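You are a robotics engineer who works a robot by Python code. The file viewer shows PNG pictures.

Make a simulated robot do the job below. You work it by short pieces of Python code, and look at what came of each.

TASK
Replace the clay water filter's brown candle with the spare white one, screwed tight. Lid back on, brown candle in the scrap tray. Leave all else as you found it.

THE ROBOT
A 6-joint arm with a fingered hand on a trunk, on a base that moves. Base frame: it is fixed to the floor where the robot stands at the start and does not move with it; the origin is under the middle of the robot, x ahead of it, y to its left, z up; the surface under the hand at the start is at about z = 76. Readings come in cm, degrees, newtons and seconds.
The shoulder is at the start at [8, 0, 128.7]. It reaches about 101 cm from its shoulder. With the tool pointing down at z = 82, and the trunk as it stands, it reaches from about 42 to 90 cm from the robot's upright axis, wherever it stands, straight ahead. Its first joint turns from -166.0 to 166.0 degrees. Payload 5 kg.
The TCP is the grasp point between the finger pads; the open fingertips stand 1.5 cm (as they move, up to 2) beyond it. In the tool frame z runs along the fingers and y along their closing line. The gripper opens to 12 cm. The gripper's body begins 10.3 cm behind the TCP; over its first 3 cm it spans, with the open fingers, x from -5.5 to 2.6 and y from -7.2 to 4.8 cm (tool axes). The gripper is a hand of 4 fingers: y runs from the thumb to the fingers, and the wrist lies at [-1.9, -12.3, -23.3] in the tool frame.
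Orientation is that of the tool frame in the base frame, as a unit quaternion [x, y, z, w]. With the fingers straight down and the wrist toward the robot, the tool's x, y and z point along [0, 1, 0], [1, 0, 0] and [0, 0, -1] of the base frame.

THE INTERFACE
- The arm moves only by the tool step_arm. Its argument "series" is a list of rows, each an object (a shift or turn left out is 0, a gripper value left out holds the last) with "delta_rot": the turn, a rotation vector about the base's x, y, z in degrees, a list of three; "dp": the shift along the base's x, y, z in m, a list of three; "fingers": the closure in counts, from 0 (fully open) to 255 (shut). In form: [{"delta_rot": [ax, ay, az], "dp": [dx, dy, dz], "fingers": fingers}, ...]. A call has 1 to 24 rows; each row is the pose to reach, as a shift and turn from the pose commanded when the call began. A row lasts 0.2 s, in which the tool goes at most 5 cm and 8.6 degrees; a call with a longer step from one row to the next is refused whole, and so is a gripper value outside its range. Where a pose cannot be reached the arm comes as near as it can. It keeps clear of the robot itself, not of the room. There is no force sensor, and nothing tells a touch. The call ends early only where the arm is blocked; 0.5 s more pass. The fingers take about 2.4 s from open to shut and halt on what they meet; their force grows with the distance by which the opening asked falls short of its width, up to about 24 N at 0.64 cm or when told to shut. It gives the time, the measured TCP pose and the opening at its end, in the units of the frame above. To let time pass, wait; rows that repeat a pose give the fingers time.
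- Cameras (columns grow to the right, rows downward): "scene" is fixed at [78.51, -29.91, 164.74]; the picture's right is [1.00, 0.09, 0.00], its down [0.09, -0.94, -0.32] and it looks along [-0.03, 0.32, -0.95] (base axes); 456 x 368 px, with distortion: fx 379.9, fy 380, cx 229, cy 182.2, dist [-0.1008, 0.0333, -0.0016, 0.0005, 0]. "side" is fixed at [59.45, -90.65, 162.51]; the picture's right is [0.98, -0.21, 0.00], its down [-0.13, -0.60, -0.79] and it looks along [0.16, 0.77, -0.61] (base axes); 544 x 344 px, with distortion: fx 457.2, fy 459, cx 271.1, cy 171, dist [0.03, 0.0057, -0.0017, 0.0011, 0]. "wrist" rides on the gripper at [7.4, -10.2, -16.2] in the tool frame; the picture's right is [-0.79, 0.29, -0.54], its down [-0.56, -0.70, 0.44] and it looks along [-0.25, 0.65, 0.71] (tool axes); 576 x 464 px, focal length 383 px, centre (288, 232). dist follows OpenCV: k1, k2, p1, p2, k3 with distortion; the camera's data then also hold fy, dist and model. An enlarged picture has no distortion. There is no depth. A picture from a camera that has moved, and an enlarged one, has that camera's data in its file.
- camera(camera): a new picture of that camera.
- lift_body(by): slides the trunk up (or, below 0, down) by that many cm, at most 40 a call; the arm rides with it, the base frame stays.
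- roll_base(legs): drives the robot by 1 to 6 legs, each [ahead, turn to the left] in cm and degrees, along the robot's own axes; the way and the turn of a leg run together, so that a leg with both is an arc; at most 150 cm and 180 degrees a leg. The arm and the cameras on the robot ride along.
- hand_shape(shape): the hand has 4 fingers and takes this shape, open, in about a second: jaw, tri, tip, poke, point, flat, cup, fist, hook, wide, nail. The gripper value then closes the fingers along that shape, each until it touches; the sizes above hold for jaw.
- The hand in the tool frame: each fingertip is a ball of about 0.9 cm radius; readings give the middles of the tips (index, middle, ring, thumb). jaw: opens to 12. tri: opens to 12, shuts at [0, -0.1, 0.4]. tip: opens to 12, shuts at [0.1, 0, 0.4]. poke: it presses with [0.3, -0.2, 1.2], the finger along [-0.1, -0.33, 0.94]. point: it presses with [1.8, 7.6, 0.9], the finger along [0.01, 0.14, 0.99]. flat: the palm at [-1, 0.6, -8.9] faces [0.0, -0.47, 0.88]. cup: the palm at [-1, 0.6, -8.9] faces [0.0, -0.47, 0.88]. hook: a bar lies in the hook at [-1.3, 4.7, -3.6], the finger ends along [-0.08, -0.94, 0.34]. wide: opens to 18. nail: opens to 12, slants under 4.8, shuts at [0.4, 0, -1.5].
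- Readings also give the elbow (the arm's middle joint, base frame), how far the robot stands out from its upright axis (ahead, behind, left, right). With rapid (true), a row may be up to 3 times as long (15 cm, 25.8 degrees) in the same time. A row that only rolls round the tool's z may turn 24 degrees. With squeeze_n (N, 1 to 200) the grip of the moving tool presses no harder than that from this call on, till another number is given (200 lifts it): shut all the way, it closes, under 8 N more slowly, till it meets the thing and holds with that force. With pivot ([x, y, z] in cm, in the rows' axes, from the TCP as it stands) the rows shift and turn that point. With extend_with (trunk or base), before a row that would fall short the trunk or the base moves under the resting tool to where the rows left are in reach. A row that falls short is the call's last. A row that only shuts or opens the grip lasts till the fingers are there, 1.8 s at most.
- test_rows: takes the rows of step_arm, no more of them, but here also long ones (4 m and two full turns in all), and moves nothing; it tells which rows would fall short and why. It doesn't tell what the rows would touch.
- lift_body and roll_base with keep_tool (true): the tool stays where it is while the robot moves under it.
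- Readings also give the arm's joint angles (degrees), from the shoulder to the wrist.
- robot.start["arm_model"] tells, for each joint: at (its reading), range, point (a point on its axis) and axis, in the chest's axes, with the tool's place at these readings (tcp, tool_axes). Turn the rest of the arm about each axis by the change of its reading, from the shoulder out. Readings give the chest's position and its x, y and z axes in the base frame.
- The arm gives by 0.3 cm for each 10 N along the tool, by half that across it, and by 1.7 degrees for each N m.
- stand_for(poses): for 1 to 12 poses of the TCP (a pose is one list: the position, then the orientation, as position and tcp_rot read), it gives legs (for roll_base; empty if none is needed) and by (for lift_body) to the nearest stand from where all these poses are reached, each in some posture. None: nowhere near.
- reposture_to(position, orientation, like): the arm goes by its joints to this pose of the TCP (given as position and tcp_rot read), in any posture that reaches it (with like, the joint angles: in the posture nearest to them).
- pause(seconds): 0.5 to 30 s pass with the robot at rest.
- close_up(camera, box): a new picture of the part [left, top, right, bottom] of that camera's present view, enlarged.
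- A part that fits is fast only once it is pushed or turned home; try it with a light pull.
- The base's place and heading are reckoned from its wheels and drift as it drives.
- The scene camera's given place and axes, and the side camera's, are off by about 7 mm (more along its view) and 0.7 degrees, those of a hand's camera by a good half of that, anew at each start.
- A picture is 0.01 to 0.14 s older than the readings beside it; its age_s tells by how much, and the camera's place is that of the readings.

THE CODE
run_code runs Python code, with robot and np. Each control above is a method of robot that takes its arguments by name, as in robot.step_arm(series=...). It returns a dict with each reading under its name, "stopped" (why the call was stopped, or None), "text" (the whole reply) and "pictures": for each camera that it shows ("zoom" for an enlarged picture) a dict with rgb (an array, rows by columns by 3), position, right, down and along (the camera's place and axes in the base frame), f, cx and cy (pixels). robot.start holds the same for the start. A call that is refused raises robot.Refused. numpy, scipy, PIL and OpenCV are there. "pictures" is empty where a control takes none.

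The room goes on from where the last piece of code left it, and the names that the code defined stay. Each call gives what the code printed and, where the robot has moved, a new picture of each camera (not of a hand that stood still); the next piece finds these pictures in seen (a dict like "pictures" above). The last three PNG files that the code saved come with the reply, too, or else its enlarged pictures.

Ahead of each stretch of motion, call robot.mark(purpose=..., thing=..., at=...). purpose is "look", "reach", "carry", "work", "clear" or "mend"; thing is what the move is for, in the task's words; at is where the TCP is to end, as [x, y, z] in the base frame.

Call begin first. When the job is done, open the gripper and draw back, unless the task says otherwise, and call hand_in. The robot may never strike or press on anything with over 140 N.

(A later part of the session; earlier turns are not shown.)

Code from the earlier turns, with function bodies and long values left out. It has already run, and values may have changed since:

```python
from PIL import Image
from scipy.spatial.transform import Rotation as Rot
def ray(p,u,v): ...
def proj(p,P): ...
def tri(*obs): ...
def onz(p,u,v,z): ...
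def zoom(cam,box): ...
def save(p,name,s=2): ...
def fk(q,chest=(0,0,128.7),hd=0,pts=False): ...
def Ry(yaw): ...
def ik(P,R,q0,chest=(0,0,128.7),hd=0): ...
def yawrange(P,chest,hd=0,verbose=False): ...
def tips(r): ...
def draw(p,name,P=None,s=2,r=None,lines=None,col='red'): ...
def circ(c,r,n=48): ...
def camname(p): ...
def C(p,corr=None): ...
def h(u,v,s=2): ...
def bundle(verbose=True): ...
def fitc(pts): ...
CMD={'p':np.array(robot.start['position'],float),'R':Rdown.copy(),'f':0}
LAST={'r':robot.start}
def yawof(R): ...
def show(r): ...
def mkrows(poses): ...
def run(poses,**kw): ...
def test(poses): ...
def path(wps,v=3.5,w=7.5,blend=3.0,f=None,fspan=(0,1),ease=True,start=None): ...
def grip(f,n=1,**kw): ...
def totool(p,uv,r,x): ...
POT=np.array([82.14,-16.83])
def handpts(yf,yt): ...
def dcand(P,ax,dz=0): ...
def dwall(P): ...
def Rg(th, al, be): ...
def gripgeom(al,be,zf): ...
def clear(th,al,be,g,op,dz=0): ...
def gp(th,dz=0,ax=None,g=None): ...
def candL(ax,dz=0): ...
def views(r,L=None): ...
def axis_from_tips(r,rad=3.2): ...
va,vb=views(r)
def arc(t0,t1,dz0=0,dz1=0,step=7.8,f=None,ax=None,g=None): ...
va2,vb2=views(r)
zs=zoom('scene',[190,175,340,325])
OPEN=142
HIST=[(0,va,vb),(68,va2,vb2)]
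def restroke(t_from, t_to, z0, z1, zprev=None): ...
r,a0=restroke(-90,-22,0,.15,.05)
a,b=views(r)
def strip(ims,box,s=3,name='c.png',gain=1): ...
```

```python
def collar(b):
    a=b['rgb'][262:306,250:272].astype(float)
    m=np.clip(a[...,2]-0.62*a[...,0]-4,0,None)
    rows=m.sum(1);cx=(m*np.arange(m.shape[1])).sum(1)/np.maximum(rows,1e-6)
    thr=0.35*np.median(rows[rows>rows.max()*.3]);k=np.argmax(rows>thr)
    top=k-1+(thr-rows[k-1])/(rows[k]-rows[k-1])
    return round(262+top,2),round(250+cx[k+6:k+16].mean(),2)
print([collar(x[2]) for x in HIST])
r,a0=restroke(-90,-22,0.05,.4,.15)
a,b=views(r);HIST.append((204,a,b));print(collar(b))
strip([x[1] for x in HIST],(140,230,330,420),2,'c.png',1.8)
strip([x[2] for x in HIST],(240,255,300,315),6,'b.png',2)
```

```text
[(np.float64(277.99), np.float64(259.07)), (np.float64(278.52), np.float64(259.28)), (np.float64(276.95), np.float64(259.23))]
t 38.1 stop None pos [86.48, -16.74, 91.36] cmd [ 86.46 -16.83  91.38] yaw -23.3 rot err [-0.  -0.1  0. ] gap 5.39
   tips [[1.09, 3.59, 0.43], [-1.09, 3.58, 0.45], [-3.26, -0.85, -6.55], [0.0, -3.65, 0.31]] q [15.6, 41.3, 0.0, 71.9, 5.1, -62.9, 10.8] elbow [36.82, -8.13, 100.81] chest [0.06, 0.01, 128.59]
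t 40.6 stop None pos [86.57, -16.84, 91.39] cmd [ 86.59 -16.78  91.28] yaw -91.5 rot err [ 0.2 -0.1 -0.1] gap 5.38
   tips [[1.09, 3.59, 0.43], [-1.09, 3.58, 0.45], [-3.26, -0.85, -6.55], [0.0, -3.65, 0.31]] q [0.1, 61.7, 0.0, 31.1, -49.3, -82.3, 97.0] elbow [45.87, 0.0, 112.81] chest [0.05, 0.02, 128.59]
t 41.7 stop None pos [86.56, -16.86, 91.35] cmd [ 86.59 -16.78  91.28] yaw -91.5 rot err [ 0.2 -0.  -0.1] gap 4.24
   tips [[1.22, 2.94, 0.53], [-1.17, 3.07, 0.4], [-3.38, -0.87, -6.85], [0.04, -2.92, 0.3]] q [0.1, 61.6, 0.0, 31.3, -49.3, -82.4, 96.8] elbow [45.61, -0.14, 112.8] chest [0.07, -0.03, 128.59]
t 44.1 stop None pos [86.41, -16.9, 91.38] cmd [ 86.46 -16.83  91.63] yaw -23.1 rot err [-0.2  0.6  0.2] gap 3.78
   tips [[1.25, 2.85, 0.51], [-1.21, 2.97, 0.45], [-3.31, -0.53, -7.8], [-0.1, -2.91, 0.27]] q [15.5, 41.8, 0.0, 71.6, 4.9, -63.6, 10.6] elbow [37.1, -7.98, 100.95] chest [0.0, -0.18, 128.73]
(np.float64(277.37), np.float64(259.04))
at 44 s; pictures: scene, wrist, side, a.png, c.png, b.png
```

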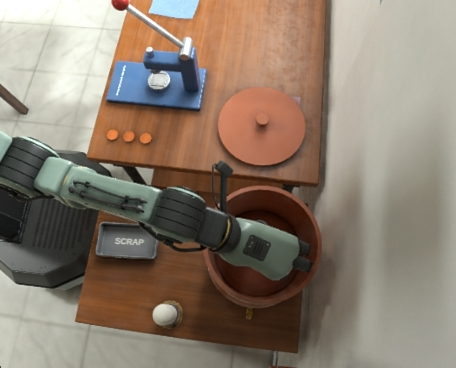

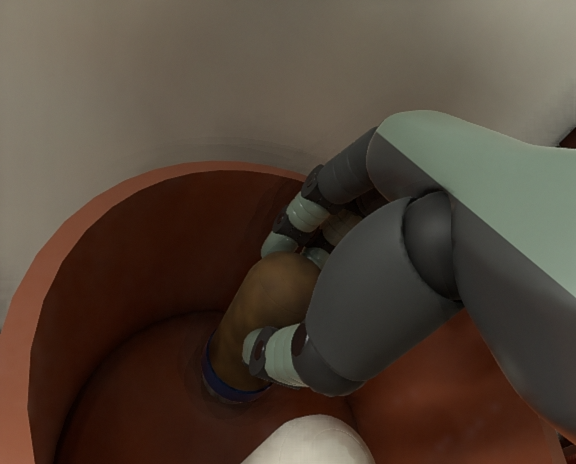

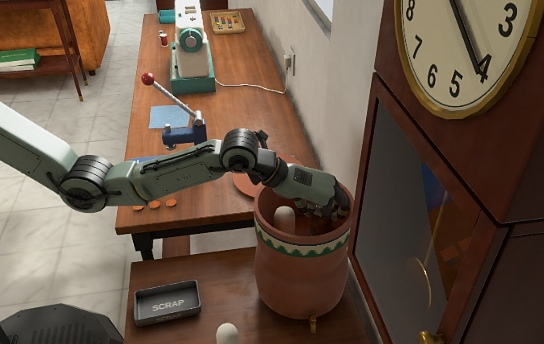

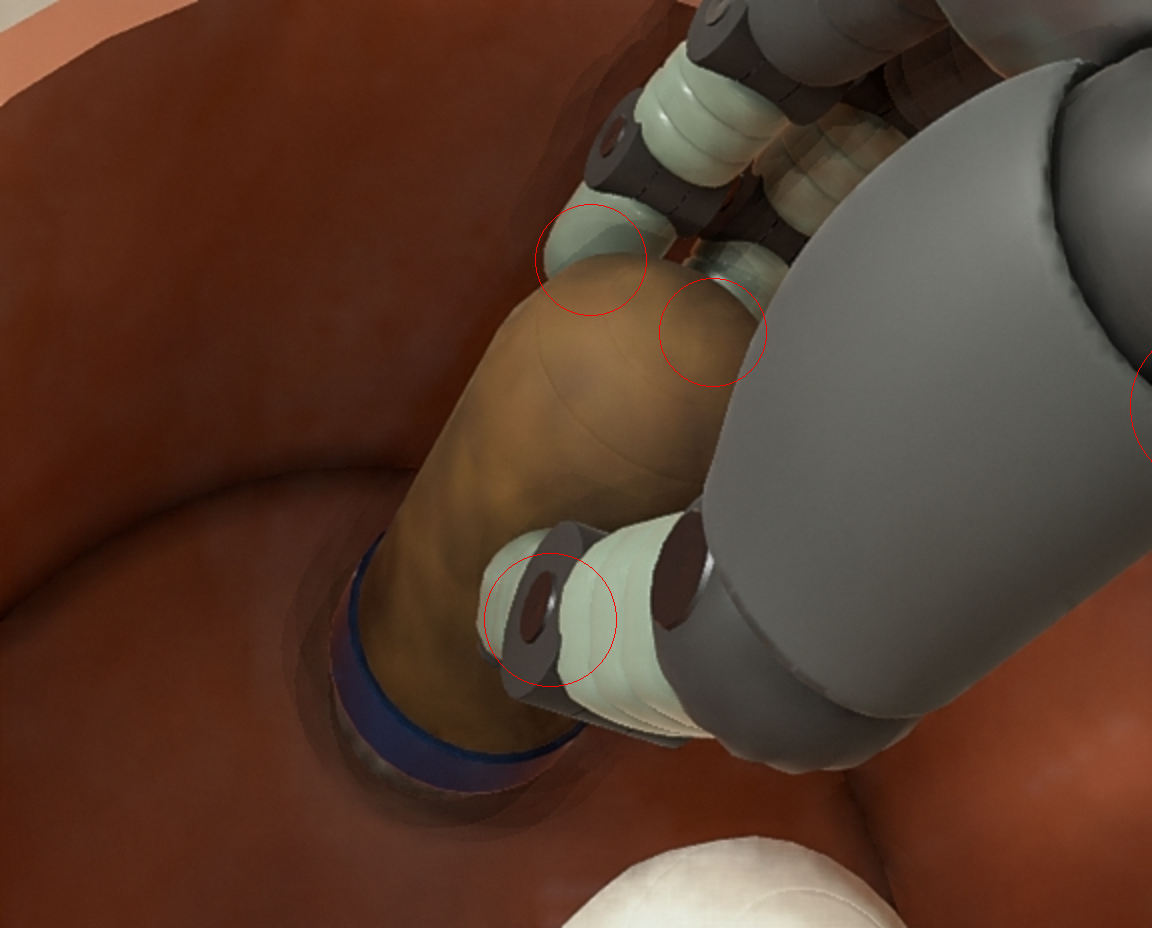

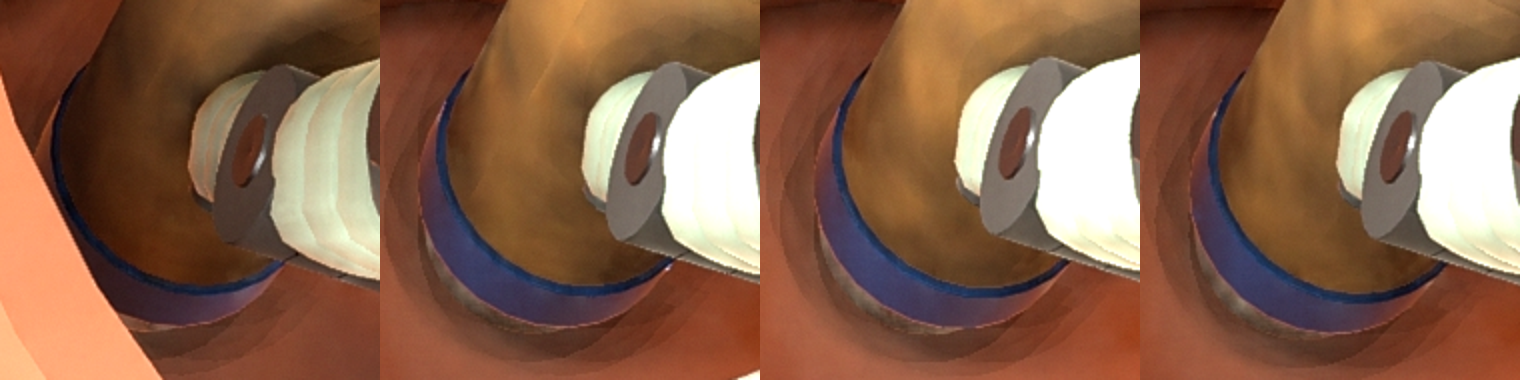

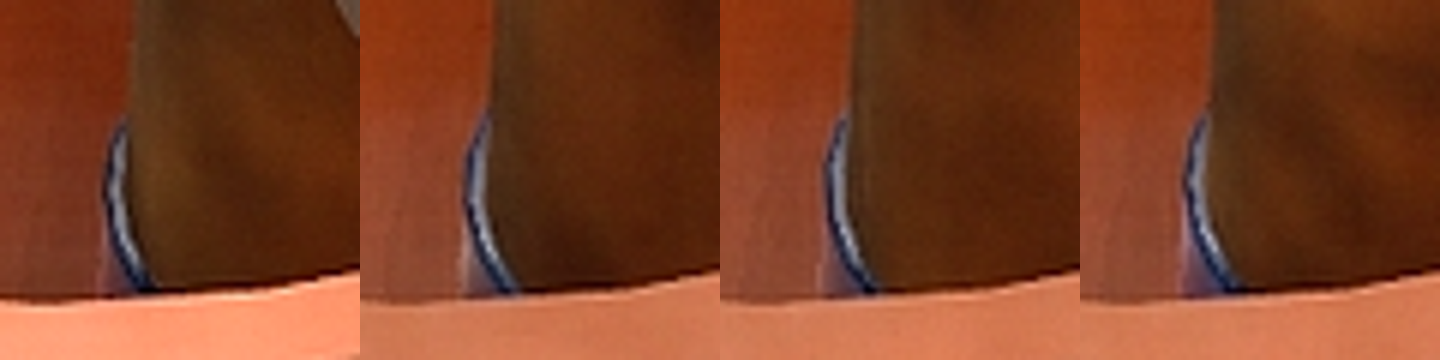

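```python
from scipy import ndimage as ndi
def bl(b):
    a=b['rgb'].astype(float);return np.clip(a[...,2]/(a.sum(2)+10)-.2,0,None)
def rise(b,ref=None):
    A=bl(ref or vb2);B=bl(b);best=[]
    for dy in np.arange(-4,14,.25):
        for dx in np.arange(-2,2.1,.5):
            yy,xx=np.mgrid[270:298,254:268].astype(float)
            s=ndi.map_coordinates(B,[yy-dy,xx+dx],order=1);best.append((np.corrcoef(s.ravel(),A[270:298,254:268].ravel())[0,1],dy,dx))
    c,dy,dx=max(best);return round(float(dy)/15.5,2),float(dx),round(float(c),2)
print([rise(x[2]) for x in HIST])
r,a0=restroke(-90,-22,0.05,.45,.4)
a,b=views(r);HIST.append((272,a,b));print(rise(b))
strip([x[1] for x in HIST[-4:]],(140,230,330,420),2,'c.png',1.8)
strip([x[2] for x in HIST[-4:]],(240,255,300,315),6,'b.png',2)
```

```text
[(-0.03, 0.0, 0.96), (0.0, 0.0, 1.0), (0.03, 0.0, 0.99), (0.03, 0.0, 0.97)]
t 45.6 stop None pos [86.5, -16.74, 91.58] cmd [ 86.46 -16.83  91.63] yaw -23.4 rot err [-0.1  0.2 -0. ] gap 5.3
   tips [[1.11, 3.6, 0.47], [-1.2, 3.58, 0.49], [-3.32, -0.78, -6.73], [-0.04, -3.75, 0.27]] q [15.4, 41.7, 0.0, 71.7, 4.7, -63.3, 10.9] elbow [37.1, -7.98, 100.95] chest [-0.07, -0.07, 128.64]
t 48.1 stop None pos [86.65, -16.79, 91.27] cmd [ 86.59 -16.78  91.28] yaw -91.3 rot err [-0.2 -0.1  0.1] gap 5.31
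   tips [[1.11, 3.6, 0.47], [-1.2, 3.58, 0.49], [-3.29, -0.94, -6.46], [-0.04, -3.75, 0.27]] q [0.0, 61.3, 0.0, 31.7, -49.6, -82.4, 96.6] elbow [45.67, -0.04, 112.62] chest [-0.08, -0.05, 128.64]
t 49.4 stop None pos [86.65, -16.85, 91.16] cmd [ 86.59 -16.78  91.28] yaw -91.1 rot err [0.  0.  0.2] gap 4.1
   tips [[1.1, 3.01, 0.5], [-1.16, 2.94, 0.45], [-3.34, -0.81, -7.13], [-0.08, -2.89, 0.29]] q [0.1, 61.3, 0.0, 31.8, -49.4, -82.4, 96.4] elbow [45.67, -0.04, 112.62] chest [-0.05, -0.09, 128.64]
t 51.8 stop None pos [86.5, -16.97, 91.46] cmd [ 86.46 -16.83  91.68] yaw -23.3 rot err [-0.1  0.4  0.1] gap 3.91
   tips [[1.05, 2.84, 0.54], [-1.26, 2.79, 0.49], [-3.26, -0.49, -7.7], [-0.13, -3.06, 0.34]] q [15.6, 41.6, 0.0, 71.8, 5.1, -63.5, 10.5] elbow [36.8, -8.33, 100.93] chest [0.11, -0.16, 128.57]
(0.08, 0.0, 0.99)
at 52 s; pictures: scene, wrist, side, a.png, c.png, b.png
```

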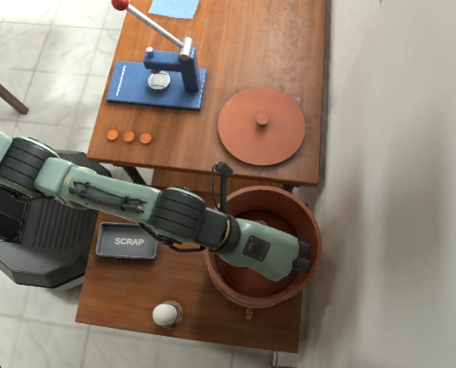

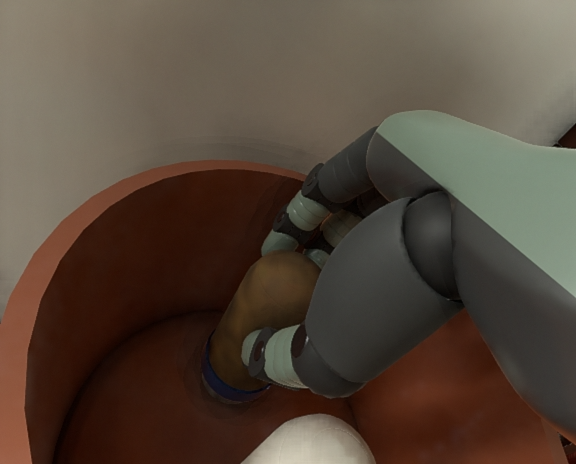

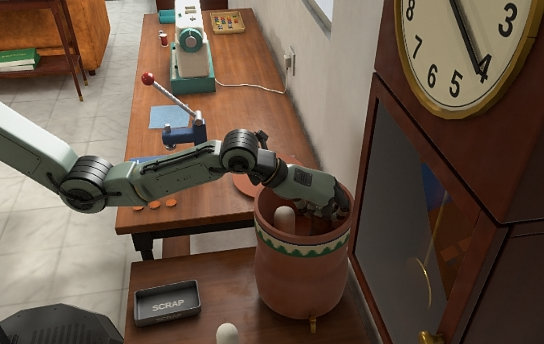

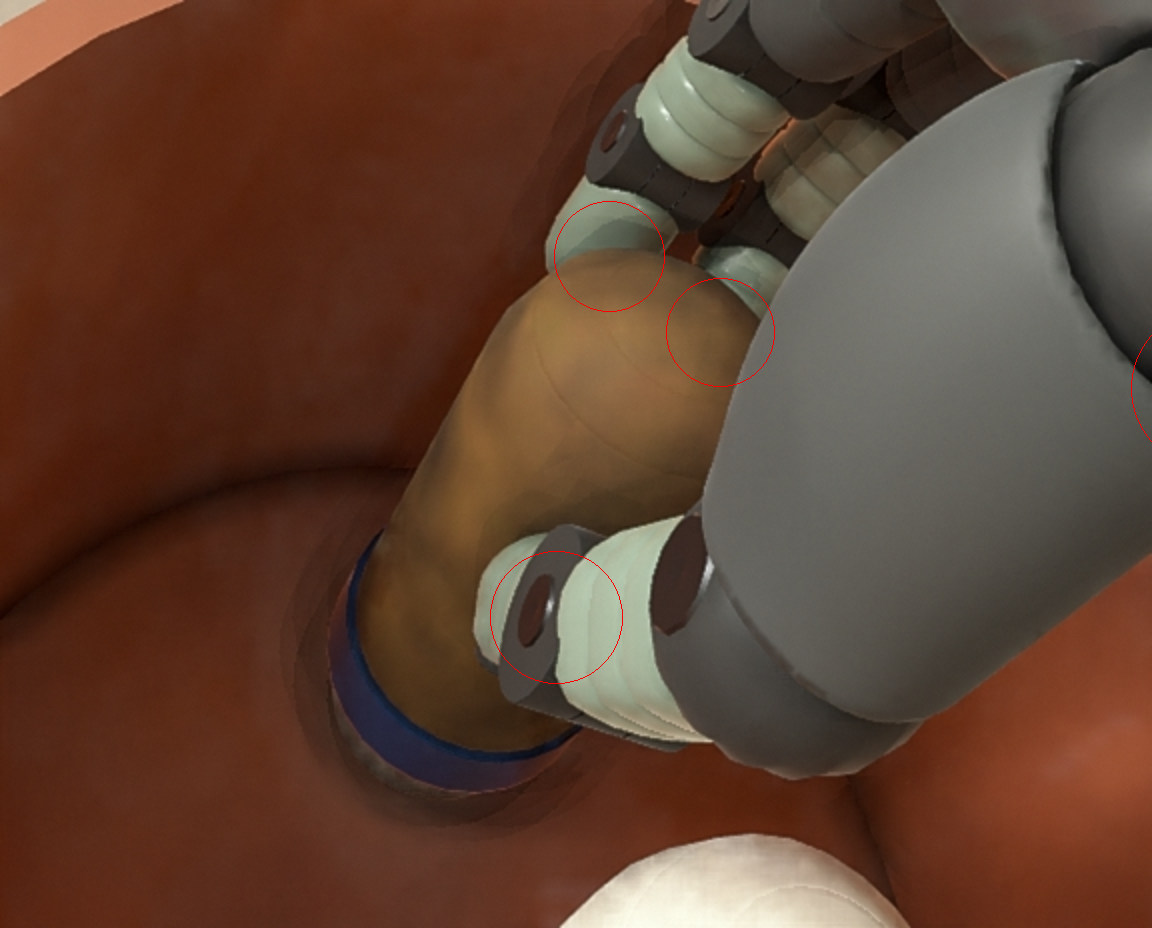

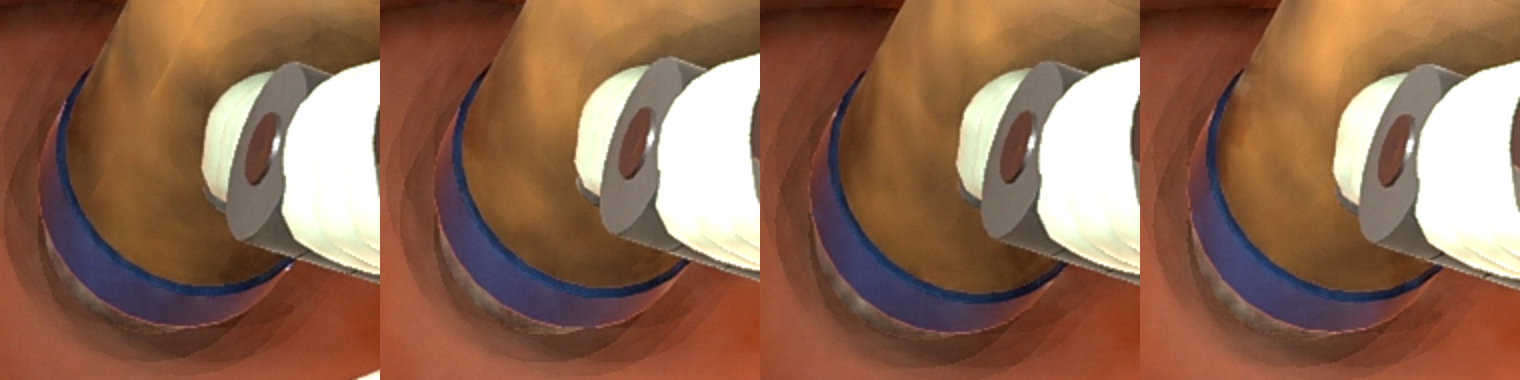

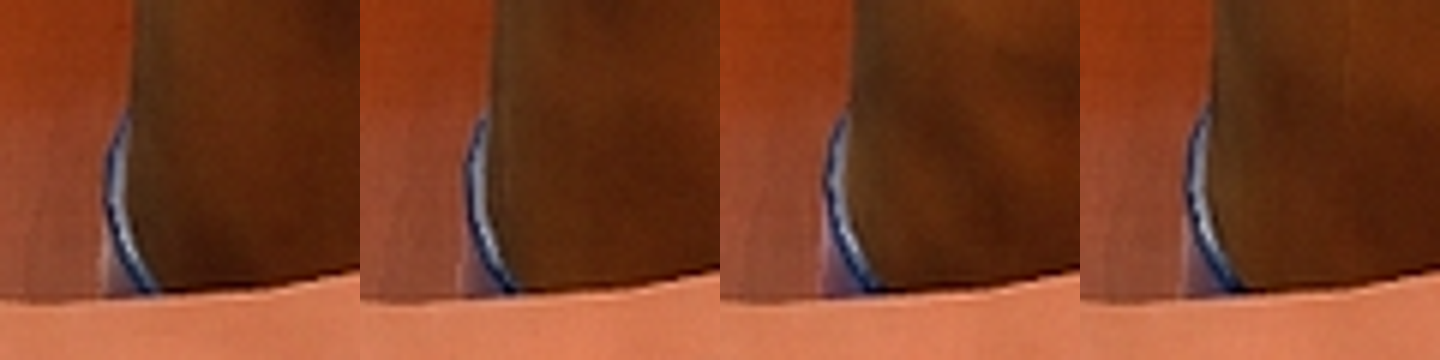

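```python
prev=rise(HIST[-1][2])[0]
for k in range(3):
    r,a0=restroke(-90,-22,0.05,.5,.45)
    a,b=views(r);HIST.append((HIST[-1][0]+68,a,b));z=rise(b);print('>>>',HIST[-1][0],z)
    if z[0]-prev>.13 or z[2]<.9 or r['stopped']: break
    prev=z[0]
strip([x[1] for x in HIST[-4:]],(140,100,370,420),2,'c.png',1.8)
strip([x[2] for x in HIST[-4:]],(240,255,300,315),6,'b.png',2)
```

```text
t 53.3 stop None pos [86.44, -16.74, 91.66] cmd [ 86.46 -16.83  91.68] yaw -23.4 rot err [-0.2 -0.1 -0.1] gap 5.33
   tips [[1.21, 3.53, 0.43], [-1.25, 3.62, 0.49], [-3.31, -0.77, -6.73], [-0.07, -3.71, 0.34]] q [15.6, 41.5, 0.0, 72.1, 5.0, -63.3, 10.8] elbow [36.74, -8.04, 100.8] chest [-0.02, 0.03, 128.69]
t 55.8 stop None pos [86.45, -16.76, 91.25] cmd [ 86.59 -16.78  91.28] yaw -91.4 rot err [ 0.1 -0.   0. ] gap 5.32
   tips [[1.21, 3.53, 0.43], [-1.25, 3.62, 0.49], [-3.26, -0.83, -6.58], [-0.07, -3.71, 0.34]] q [-0.1, 61.1, 0.0, 32.1, -49.4, -82.6, 96.4] elbow [45.5, 0.23, 112.48] chest [-0.03, 0.05, 128.68]
t 57.1 stop None pos [86.45, -16.75, 91.22] cmd [ 86.59 -16.78  91.28] yaw -91.2 rot err [0.2 0.1 0.1] gap 4.17
   tips [[1.18, 3.26, 0.51], [-1.12, 3.22, 0.5], [-3.31, -0.77, -6.9], [0.09, -2.8, 0.31]] q [0.0, 61.1, 0.0, 32.2, -49.3, -82.6, 96.3] elbow [45.5, 0.23, 112.48] chest [-0.01, 0.02, 128.69]
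t 59.4 stop None pos [86.3, -16.88, 91.33] cmd [ 86.46 -16.83  91.73] yaw -23.5 rot err [-0.1  0.6 -0.2] gap 3.85
   tips [[1.3, 3.03, 0.55], [-1.12, 2.98, 0.52], [-3.32, -0.51, -7.74], [0.02, -2.93, 0.25]] q [15.6, 41.7, 0.0, 71.8, 4.7, -63.8, 10.9] elbow [36.89, -8.03, 100.78] chest [0.11, -0.15, 128.69]
>>> 340 (0.1, 0.0, 0.98)
t 60.9 stop None pos [86.5, -16.81, 91.6] cmd [ 86.46 -16.83  91.73] yaw -23.5 rot err [-0.1  0.2 -0.2] gap 5.32
   tips [[1.12, 3.65, 0.48], [-1.08, 3.55, 0.46], [-3.41, -0.88, -6.66], [0.02, -3.71, 0.46]] q [15.5, 41.7, 0.0, 72.0, 4.7, -63.6, 11.2] elbow [37.04, -8.02, 100.81] chest [0.07, -0.04, 128.64]
t 63.3 stop None pos [86.58, -16.77, 91.35] cmd [ 86.59 -16.78  91.28] yaw -91.4 rot err [ 0.  -0.1  0. ] gap 5.32
   tips [[1.12, 3.65, 0.48], [-1.08, 3.55, 0.46], [-3.31, -0.78, -6.61], [0.02, -3.71, 0.46]] q [0.0, 61.4, 0.0, 31.6, -49.5, -82.4, 96.8] elbow [45.54, -0.02, 113.1] chest [0.06, -0.04, 128.64]
t 64.4 stop None pos [86.49, -16.72, 91.24] cmd [ 86.59 -16.78  91.28] yaw -91.2 rot err [0.1 0.  0.1] gap 4.04
   tips [[1.19, 2.97, 0.54], [-1.03, 3.11, 0.44], [-3.4, -0.78, -6.93], [0.0, -2.83, 0.35]] q [0.0, 61.4, 0.0, 31.7, -49.4, -82.4, 96.5] elbow [45.54, -0.02, 113.1] chest [0.08, -0.05, 128.64]
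t 66.8 stop None pos [86.43, -16.88, 91.3] cmd [ 86.46 -16.83  91.73] yaw -23.2 rot err [0.1 0.5 0.2] gap 3.84
   tips [[1.12, 2.84, 0.49], [-1.24, 3.02, 0.38], [-3.27, -0.54, -7.75], [-0.01, -2.86, 0.32]] q [15.7, 41.7, 0.0, 71.6, 5.3, -63.6, 10.4] elbow [36.71, -8.3, 100.86] chest [0.06, -0.01, 128.67]
>>> 408 (0.16, 0.0, 0.98)
t 68.3 stop None pos [86.46, -16.84, 91.77] cmd [ 86.46 -16.83  91.73] yaw -23.3 rot err [ 0.2 -0.   0.1] gap 5.35
   tips [[1.11, 3.51, 0.46], [-1.12, 3.63, 0.55], [-3.25, -0.85, -6.64], [0.05, -3.65, 0.29]] q [15.7, 41.6, 0.0, 72.2, 5.3, -63.5, 10.7] elbow [36.83, -8.18, 100.78] chest [-0.01, -0.01, 128.83]
t 70.8 stop None pos [86.62, -16.65, 91.41] cmd [ 86.59 -16.78  91.28] yaw -91.3 rot err [ 0.1 -0.1  0.1] gap 5.32
   tips [[1.08, 3.62, 0.48], [-1.12, 3.63, 0.55], [-3.25, -0.85, -6.64], [0.05, -3.65, 0.29]] q [0.0, 61.3, 0.0, 32.0, -49.3, -82.5, 96.4] elbow [45.57, 0.22, 112.65] chest [-0.01, -0.01, 128.82]
t 72.3 stop None pos [86.59, -16.92, 91.29] cmd [ 86.59 -16.78  91.28] yaw -91.1 rot err [ 0.2 -0.1  0.3] gap 3.91
   tips [[1.12, 2.93, 0.46], [-1.15, 3.0, 0.5], [-3.3, -0.74, -7.14], [0.04, -2.92, 0.28]] q [0.1, 61.3, 0.0, 32.1, -49.1, -82.4, 96.2] elbow [45.52, -0.03, 112.56] chest [-0.01, -0.05, 128.83]
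t 74.7 stop None pos [86.36, -16.96, 91.4] cmd [ 86.46 -16.83  91.73] yaw -23.2 rot err [-0.   0.4  0.2] gap 3.86
   tips [[1.12, 2.93, 0.46], [-1.23, 2.92, 0.49], [-3.27, -0.53, -7.88], [0.07, -2.96, 0.28]] q [15.6, 41.7, 0.0, 71.8, 5.1, -63.6, 10.5] elbow [36.63, -8.1, 100.68] chest [0.12, -0.23, 128.68]
>>> 476 (0.16, 0.0, 0.97)
at 75 s; pictures: scene, wrist, side, a.png, c.png, b.png
```

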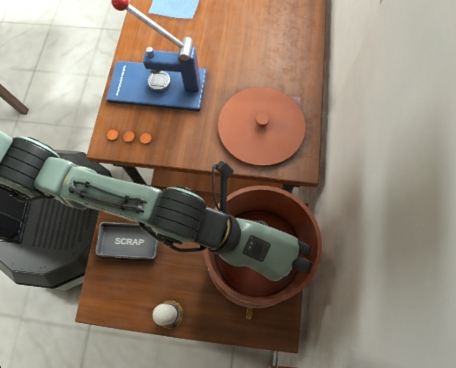

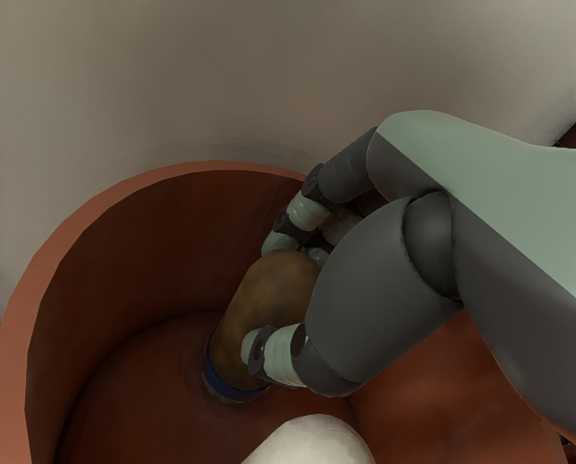

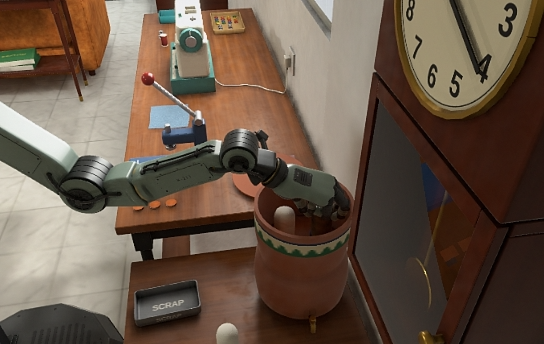

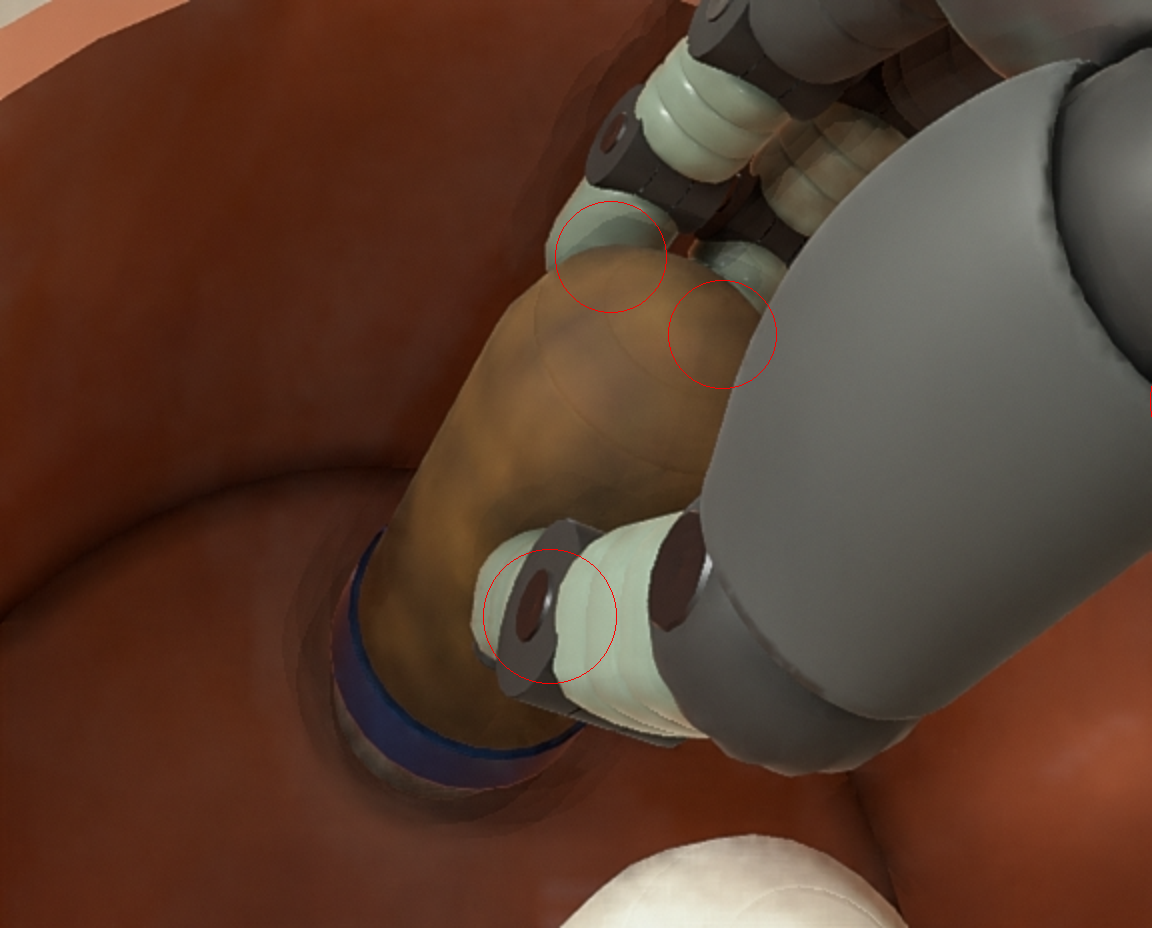

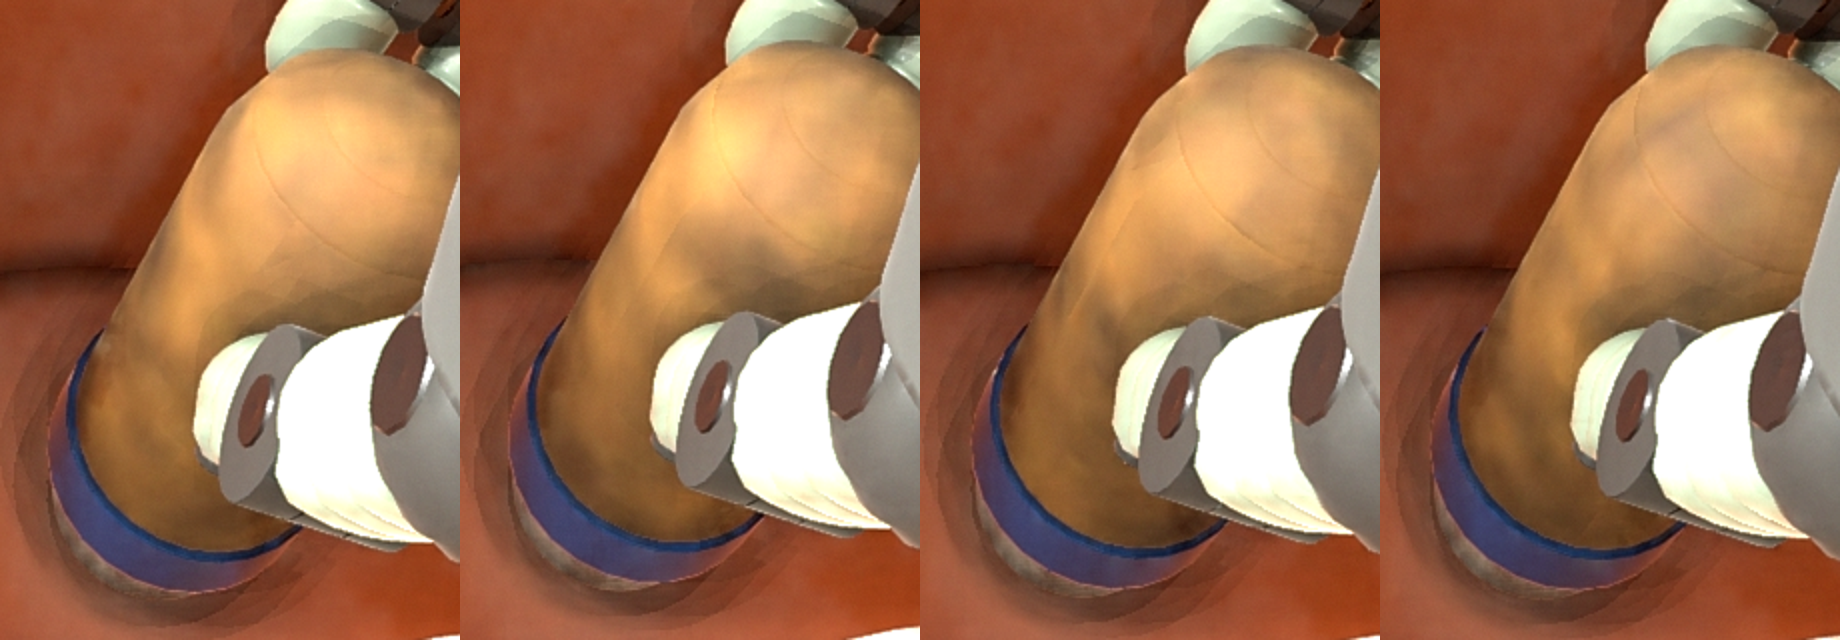

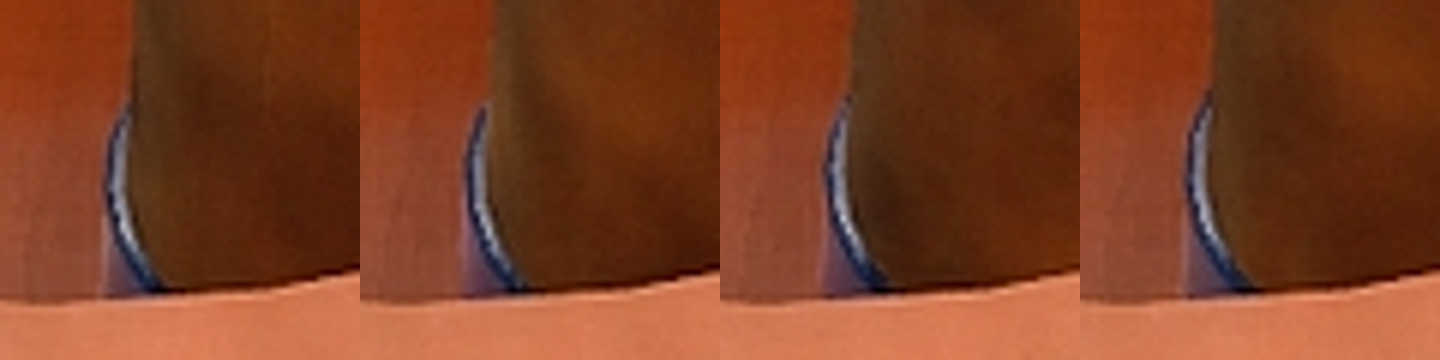

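```python
def show(r,full=False):
    LAST['r']=r
    R=Rot.from_quat(r['tcp_rot']).as_matrix()
    print('t',r['time_s'],'stop',r['stopped'],'pos',r['position'],'err',(np.array(r['position'])-CMD['p']).round(2),'rot err',np.degrees(Rot.from_matrix(R@CMD['R'].T).as_rotvec()).round(1),'gap',r['finger_gap'],'q',r['joint angles'])
prev=.17
for k in range(4):
    r,a0=restroke(-90,-22,0.15,.6,.5)
    a,b=views(r);HIST.append((HIST[-1][0]+68,a,b));z=rise(b);print('>>>',HIST[-1][0],z)
    if z[0]-prev>.13 or z[2]<.9 or r['stopped']: break
    prev=z[0]
strip([x[1] for x in HIST[-4:]],(140,100,370,420),2,'c.png',1.8)
strip([x[2] for x in HIST[-4:]],(240,255,300,315),6,'b.png',2)
```

```text
t 76.2 stop None pos [86.5, -16.67, 91.63] err [ 0.04  0.16 -0.1 ] rot err [0.  0.  0.1] gap 5.39 q [15.6, 41.6, 0.0, 72.1, 5.1, -63.5, 10.8]
t 78.9 stop None pos [86.57, -16.76, 91.29] err [-0.02  0.02 -0.09] rot err [ 0.  -0.1  0.1] gap 5.39 q [0.1, 61.2, 0.0, 32.1, -49.3, -82.5, 96.3]
t 80.4 stop None pos [86.58, -16.8, 91.28] err [-0.01 -0.02 -0.1 ] rot err [ 0.1 -0.1  0.1] gap 3.94 q [0.1, 61.2, 0.0, 32.1, -49.2, -82.5, 96.2]
t 82.7 stop None pos [86.34, -16.96, 91.51] err [-0.12 -0.13 -0.32] rot err [ 0.2  0.6 -0. ] gap 3.87 q [15.6, 41.8, 0.0, 71.7, 4.9, -63.9, 11.0]
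>>> 544 (0.23, 0.0, 0.97)
t 84.1 stop None pos [86.53, -16.67, 91.91] err [0.07 0.16 0.08] rot err [0.1 0.1 0.1] gap 5.26 q [15.6, 41.8, 0.0, 72.0, 5.4, -63.7, 10.6]
t 86.6 stop None pos [86.52, -16.73, 91.31] err [-0.07  0.05 -0.07] rot err [-0.2  0.1 -0.3] gap 5.28 q [-0.2, 61.7, 0.0, 31.0, -49.8, -82.7, 97.1]
t 88.1 stop None pos [86.66, -16.96, 91.38] err [ 0.07 -0.18  0.  ] rot err [-0.2  0.2 -0.2] gap 3.77 q [0.0, 61.6, 0.0, 31.2, -49.6, -82.6, 96.8]
t 90.4 stop None pos [86.48, -17.07, 91.54] err [ 0.02 -0.24 -0.29] rot err [-0.2  0.2 -0.1] gap 3.7 q [15.5, 41.6, 0.0, 72.1, 4.8, -63.5, 10.8]
>>> 612 (0.24, 0.0, 0.96)
t 91.9 stop None pos [86.46, -16.69, 91.76] err [ 0.    0.14 -0.07] rot err [ 0.  -0.1 -0. ] gap 5.38 q [15.5, 41.6, 0.0, 72.1, 4.9, -63.5, 10.9]
t 94.4 stop None pos [86.46, -16.78, 91.59] err [-0.13 -0.    0.21] rot err [ 0.1 -0.3 -0.2] gap 5.38 q [0.0, 61.6, 0.0, 31.6, -49.3, -82.7, 96.6]
t 95.9 stop None pos [86.44, -16.83, 91.56] err [-0.15 -0.05  0.18] rot err [ 0.4 -0.1  0.1] gap 3.82 q [0.1, 61.4, 0.0, 32.0, -49.1, -82.7, 96.2]
t 98.3 stop None pos [86.38, -16.95, 91.49] err [-0.08 -0.12 -0.34] rot err [0.2 0.4 0.1] gap 3.71 q [15.7, 41.9, 0.0, 71.7, 5.1, -63.7, 10.6]
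>>> 680 (0.27, 0.0, 0.96)
t 99.8 stop None pos [86.51, -16.88, 91.73] err [ 0.05 -0.05 -0.1 ] rot err [ 0.2  0.  -0.1] gap 5.27 q [15.6, 41.7, 0.0, 71.9, 5.1, -63.4, 10.9]
t 102.2 stop None pos [86.5, -16.68, 91.38] err [-0.09  0.1   0.  ] rot err [ 0.1 -0.3 -0.3] gap 5.26 q [-0.1, 61.1, 0.0, 32.6, -49.4, -83.0, 96.6]
t 103.3 stop None pos [86.53, -16.73, 91.35] err [-0.06  0.05 -0.03] rot err [ 0.2 -0.3 -0.2] gap 4.3 q [0.0, 61.0, 0.0, 32.6, -49.3, -82.9, 96.4]
t 105.7 stop None pos [86.34, -16.9, 91.44] err [-0.12 -0.07 -0.39] rot err [-0.2  0.6 -0. ] gap 3.85 q [15.6, 41.8, 0.0, 71.8, 4.7, -63.9, 10.7]
>>> 748 (0.27, 0.0, 0.95)
at 106 s; pictures: scene, wrist, side, a.png, c.png, b.png
```

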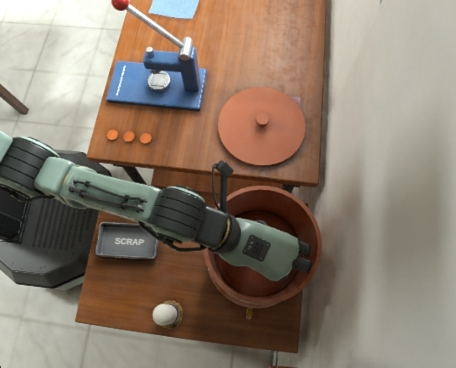

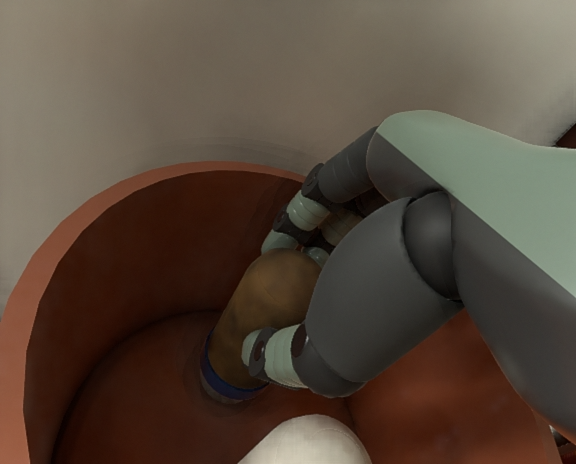

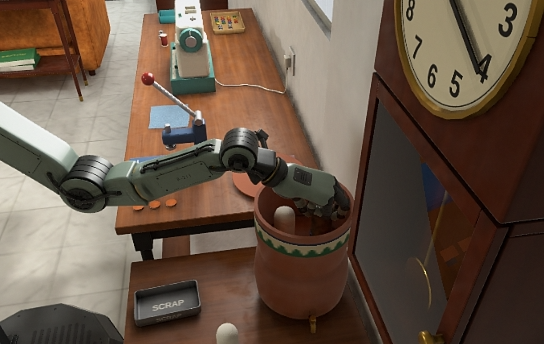

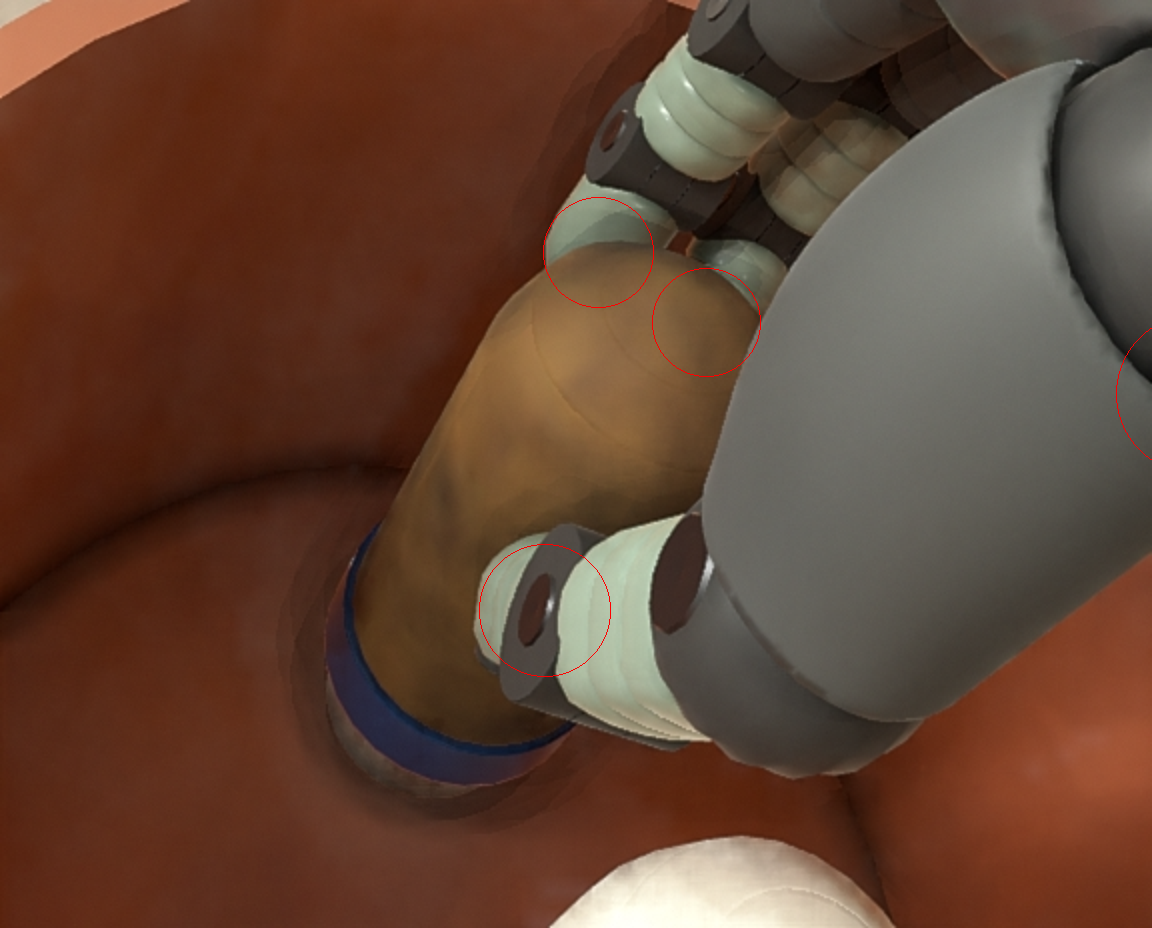

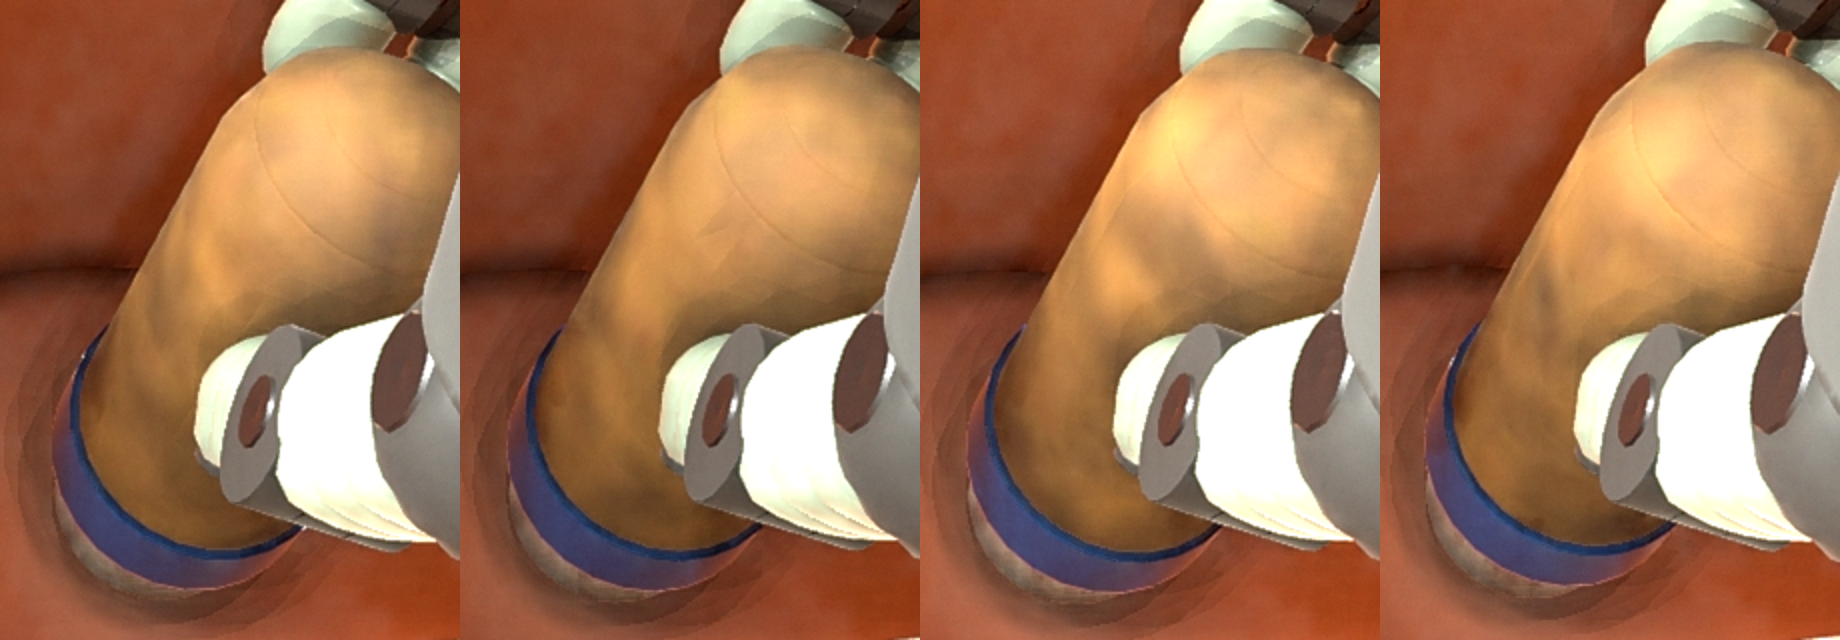

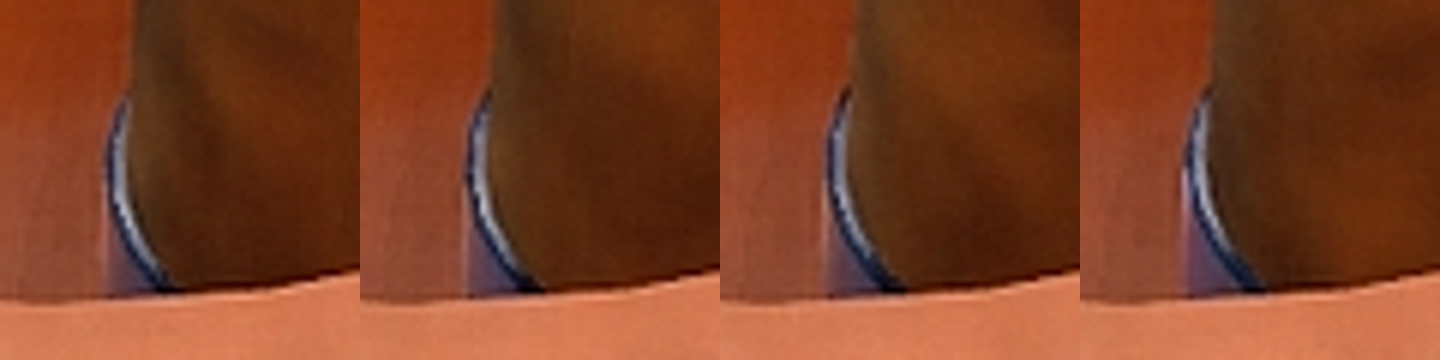

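```python
prev=.28
for k in range(3):
    r,a0=restroke(-90,-22,0.25,.72,.6)
    a,b=views(r);HIST.append((HIST[-1][0]+68,a,b));z=rise(b);print('>>>',HIST[-1][0],z)
    if z[0]-prev>.13 or z[2]<.88 or r['stopped'] or r['position'][2]-CMD['p'][2]>-.15: break
    prev=z[0]
strip([x[1] for x in HIST[-4:]],(140,100,370,420),2,'c.png',1.8)
strip([x[2] for x in HIST[-4:]],(240,255,300,315),6,'b.png',2)
```

```text
t 107.1 stop None pos [86.51, -16.68, 91.88] err [0.05 0.15 0.05] rot err [-0.2 -0.  -0.1] gap 5.31 q [15.5, 41.9, 0.0, 72.0, 4.7, -63.6, 10.9]
t 109.5 stop None pos [86.71, -16.7, 91.37] err [ 0.12  0.08 -0.11] rot err [-0.2 -0.  -0.4] gap 5.33 q [-0.2, 62.1, 0.0, 30.4, -49.6, -82.5, 97.3]
t 111.5 stop None pos [86.74, -16.74, 91.36] err [ 0.15  0.04 -0.12] rot err [ 0.2  0.2 -0.1] gap 3.98 q [-0.1, 62.1, 0.0, 30.5, -49.3, -82.5, 97.0]
t 113.8 stop None pos [86.41, -16.83, 91.56] err [-0.05 -0.   -0.39] rot err [-0.1  0.8 -0.1] gap 3.82 q [15.5, 41.9, 0.0, 71.9, 4.7, -64.3, 11.0]
>>> 816 (0.29, 0.0, 0.94)
t 115.3 stop None pos [86.49, -16.81, 92.05] err [0.03 0.02 0.1 ] rot err [ 0.   0.  -0.1] gap 5.39 q [15.5, 41.9, 0.0, 72.1, 4.7, -63.9, 11.2]
t 118.6 stop None pos [86.53, -16.86, 91.44] err [-0.06 -0.08 -0.04] rot err [ 0.  -0.1  0. ] gap 5.39 q [0.0, 61.6, 0.0, 31.4, -49.4, -82.5, 96.7]
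t 119.9 stop None pos [86.53, -16.84, 91.42] err [-0.06 -0.06 -0.06] rot err [ 0.  -0.1  0. ] gap 4.29 q [0.0, 61.6, 0.0, 31.4, -49.4, -82.5, 96.7]
t 122.3 stop None pos [86.38, -16.8, 91.48] err [-0.08  0.03 -0.47] rot err [0.  0.4 0. ] gap 3.79 q [15.6, 41.6, 0.0, 72.1, 5.0, -64.0, 10.7]
>>> 884 (0.31, 0.0, 0.95)
t 123.6 stop None pos [86.33, -16.84, 91.92] err [-0.13 -0.01 -0.03] rot err [ 0.1 -0.1 -0.2] gap 5.36 q [15.6, 41.7, 0.0, 72.4, 5.0, -63.9, 10.9]
t 126.1 stop None pos [86.44, -16.76, 91.47] err [-0.15  0.02 -0.01] rot err [-0.1 -0.  -0.2] gap 5.34 q [-0.1, 61.5, 0.0, 31.7, -49.5, -82.9, 96.6]
t 127.6 stop None pos [86.56, -16.87, 91.47] err [-0.03 -0.09 -0.01] rot err [ 0.2  0.2 -0.1] gap 4.04 q [0.1, 61.5, 0.0, 31.9, -49.2, -82.8, 96.3]
t 130.0 stop None pos [86.34, -16.93, 91.58] err [-0.12 -0.1  -0.37] rot err [0.2 0.6 0.1] gap 3.9 q [15.7, 41.8, 0.0, 72.0, 5.1, -64.0, 10.7]
>>> 952 (0.35, 0.5, 0.95)
at 130 s; pictures: scene, wrist, side, a.png, c.png, b.png
```

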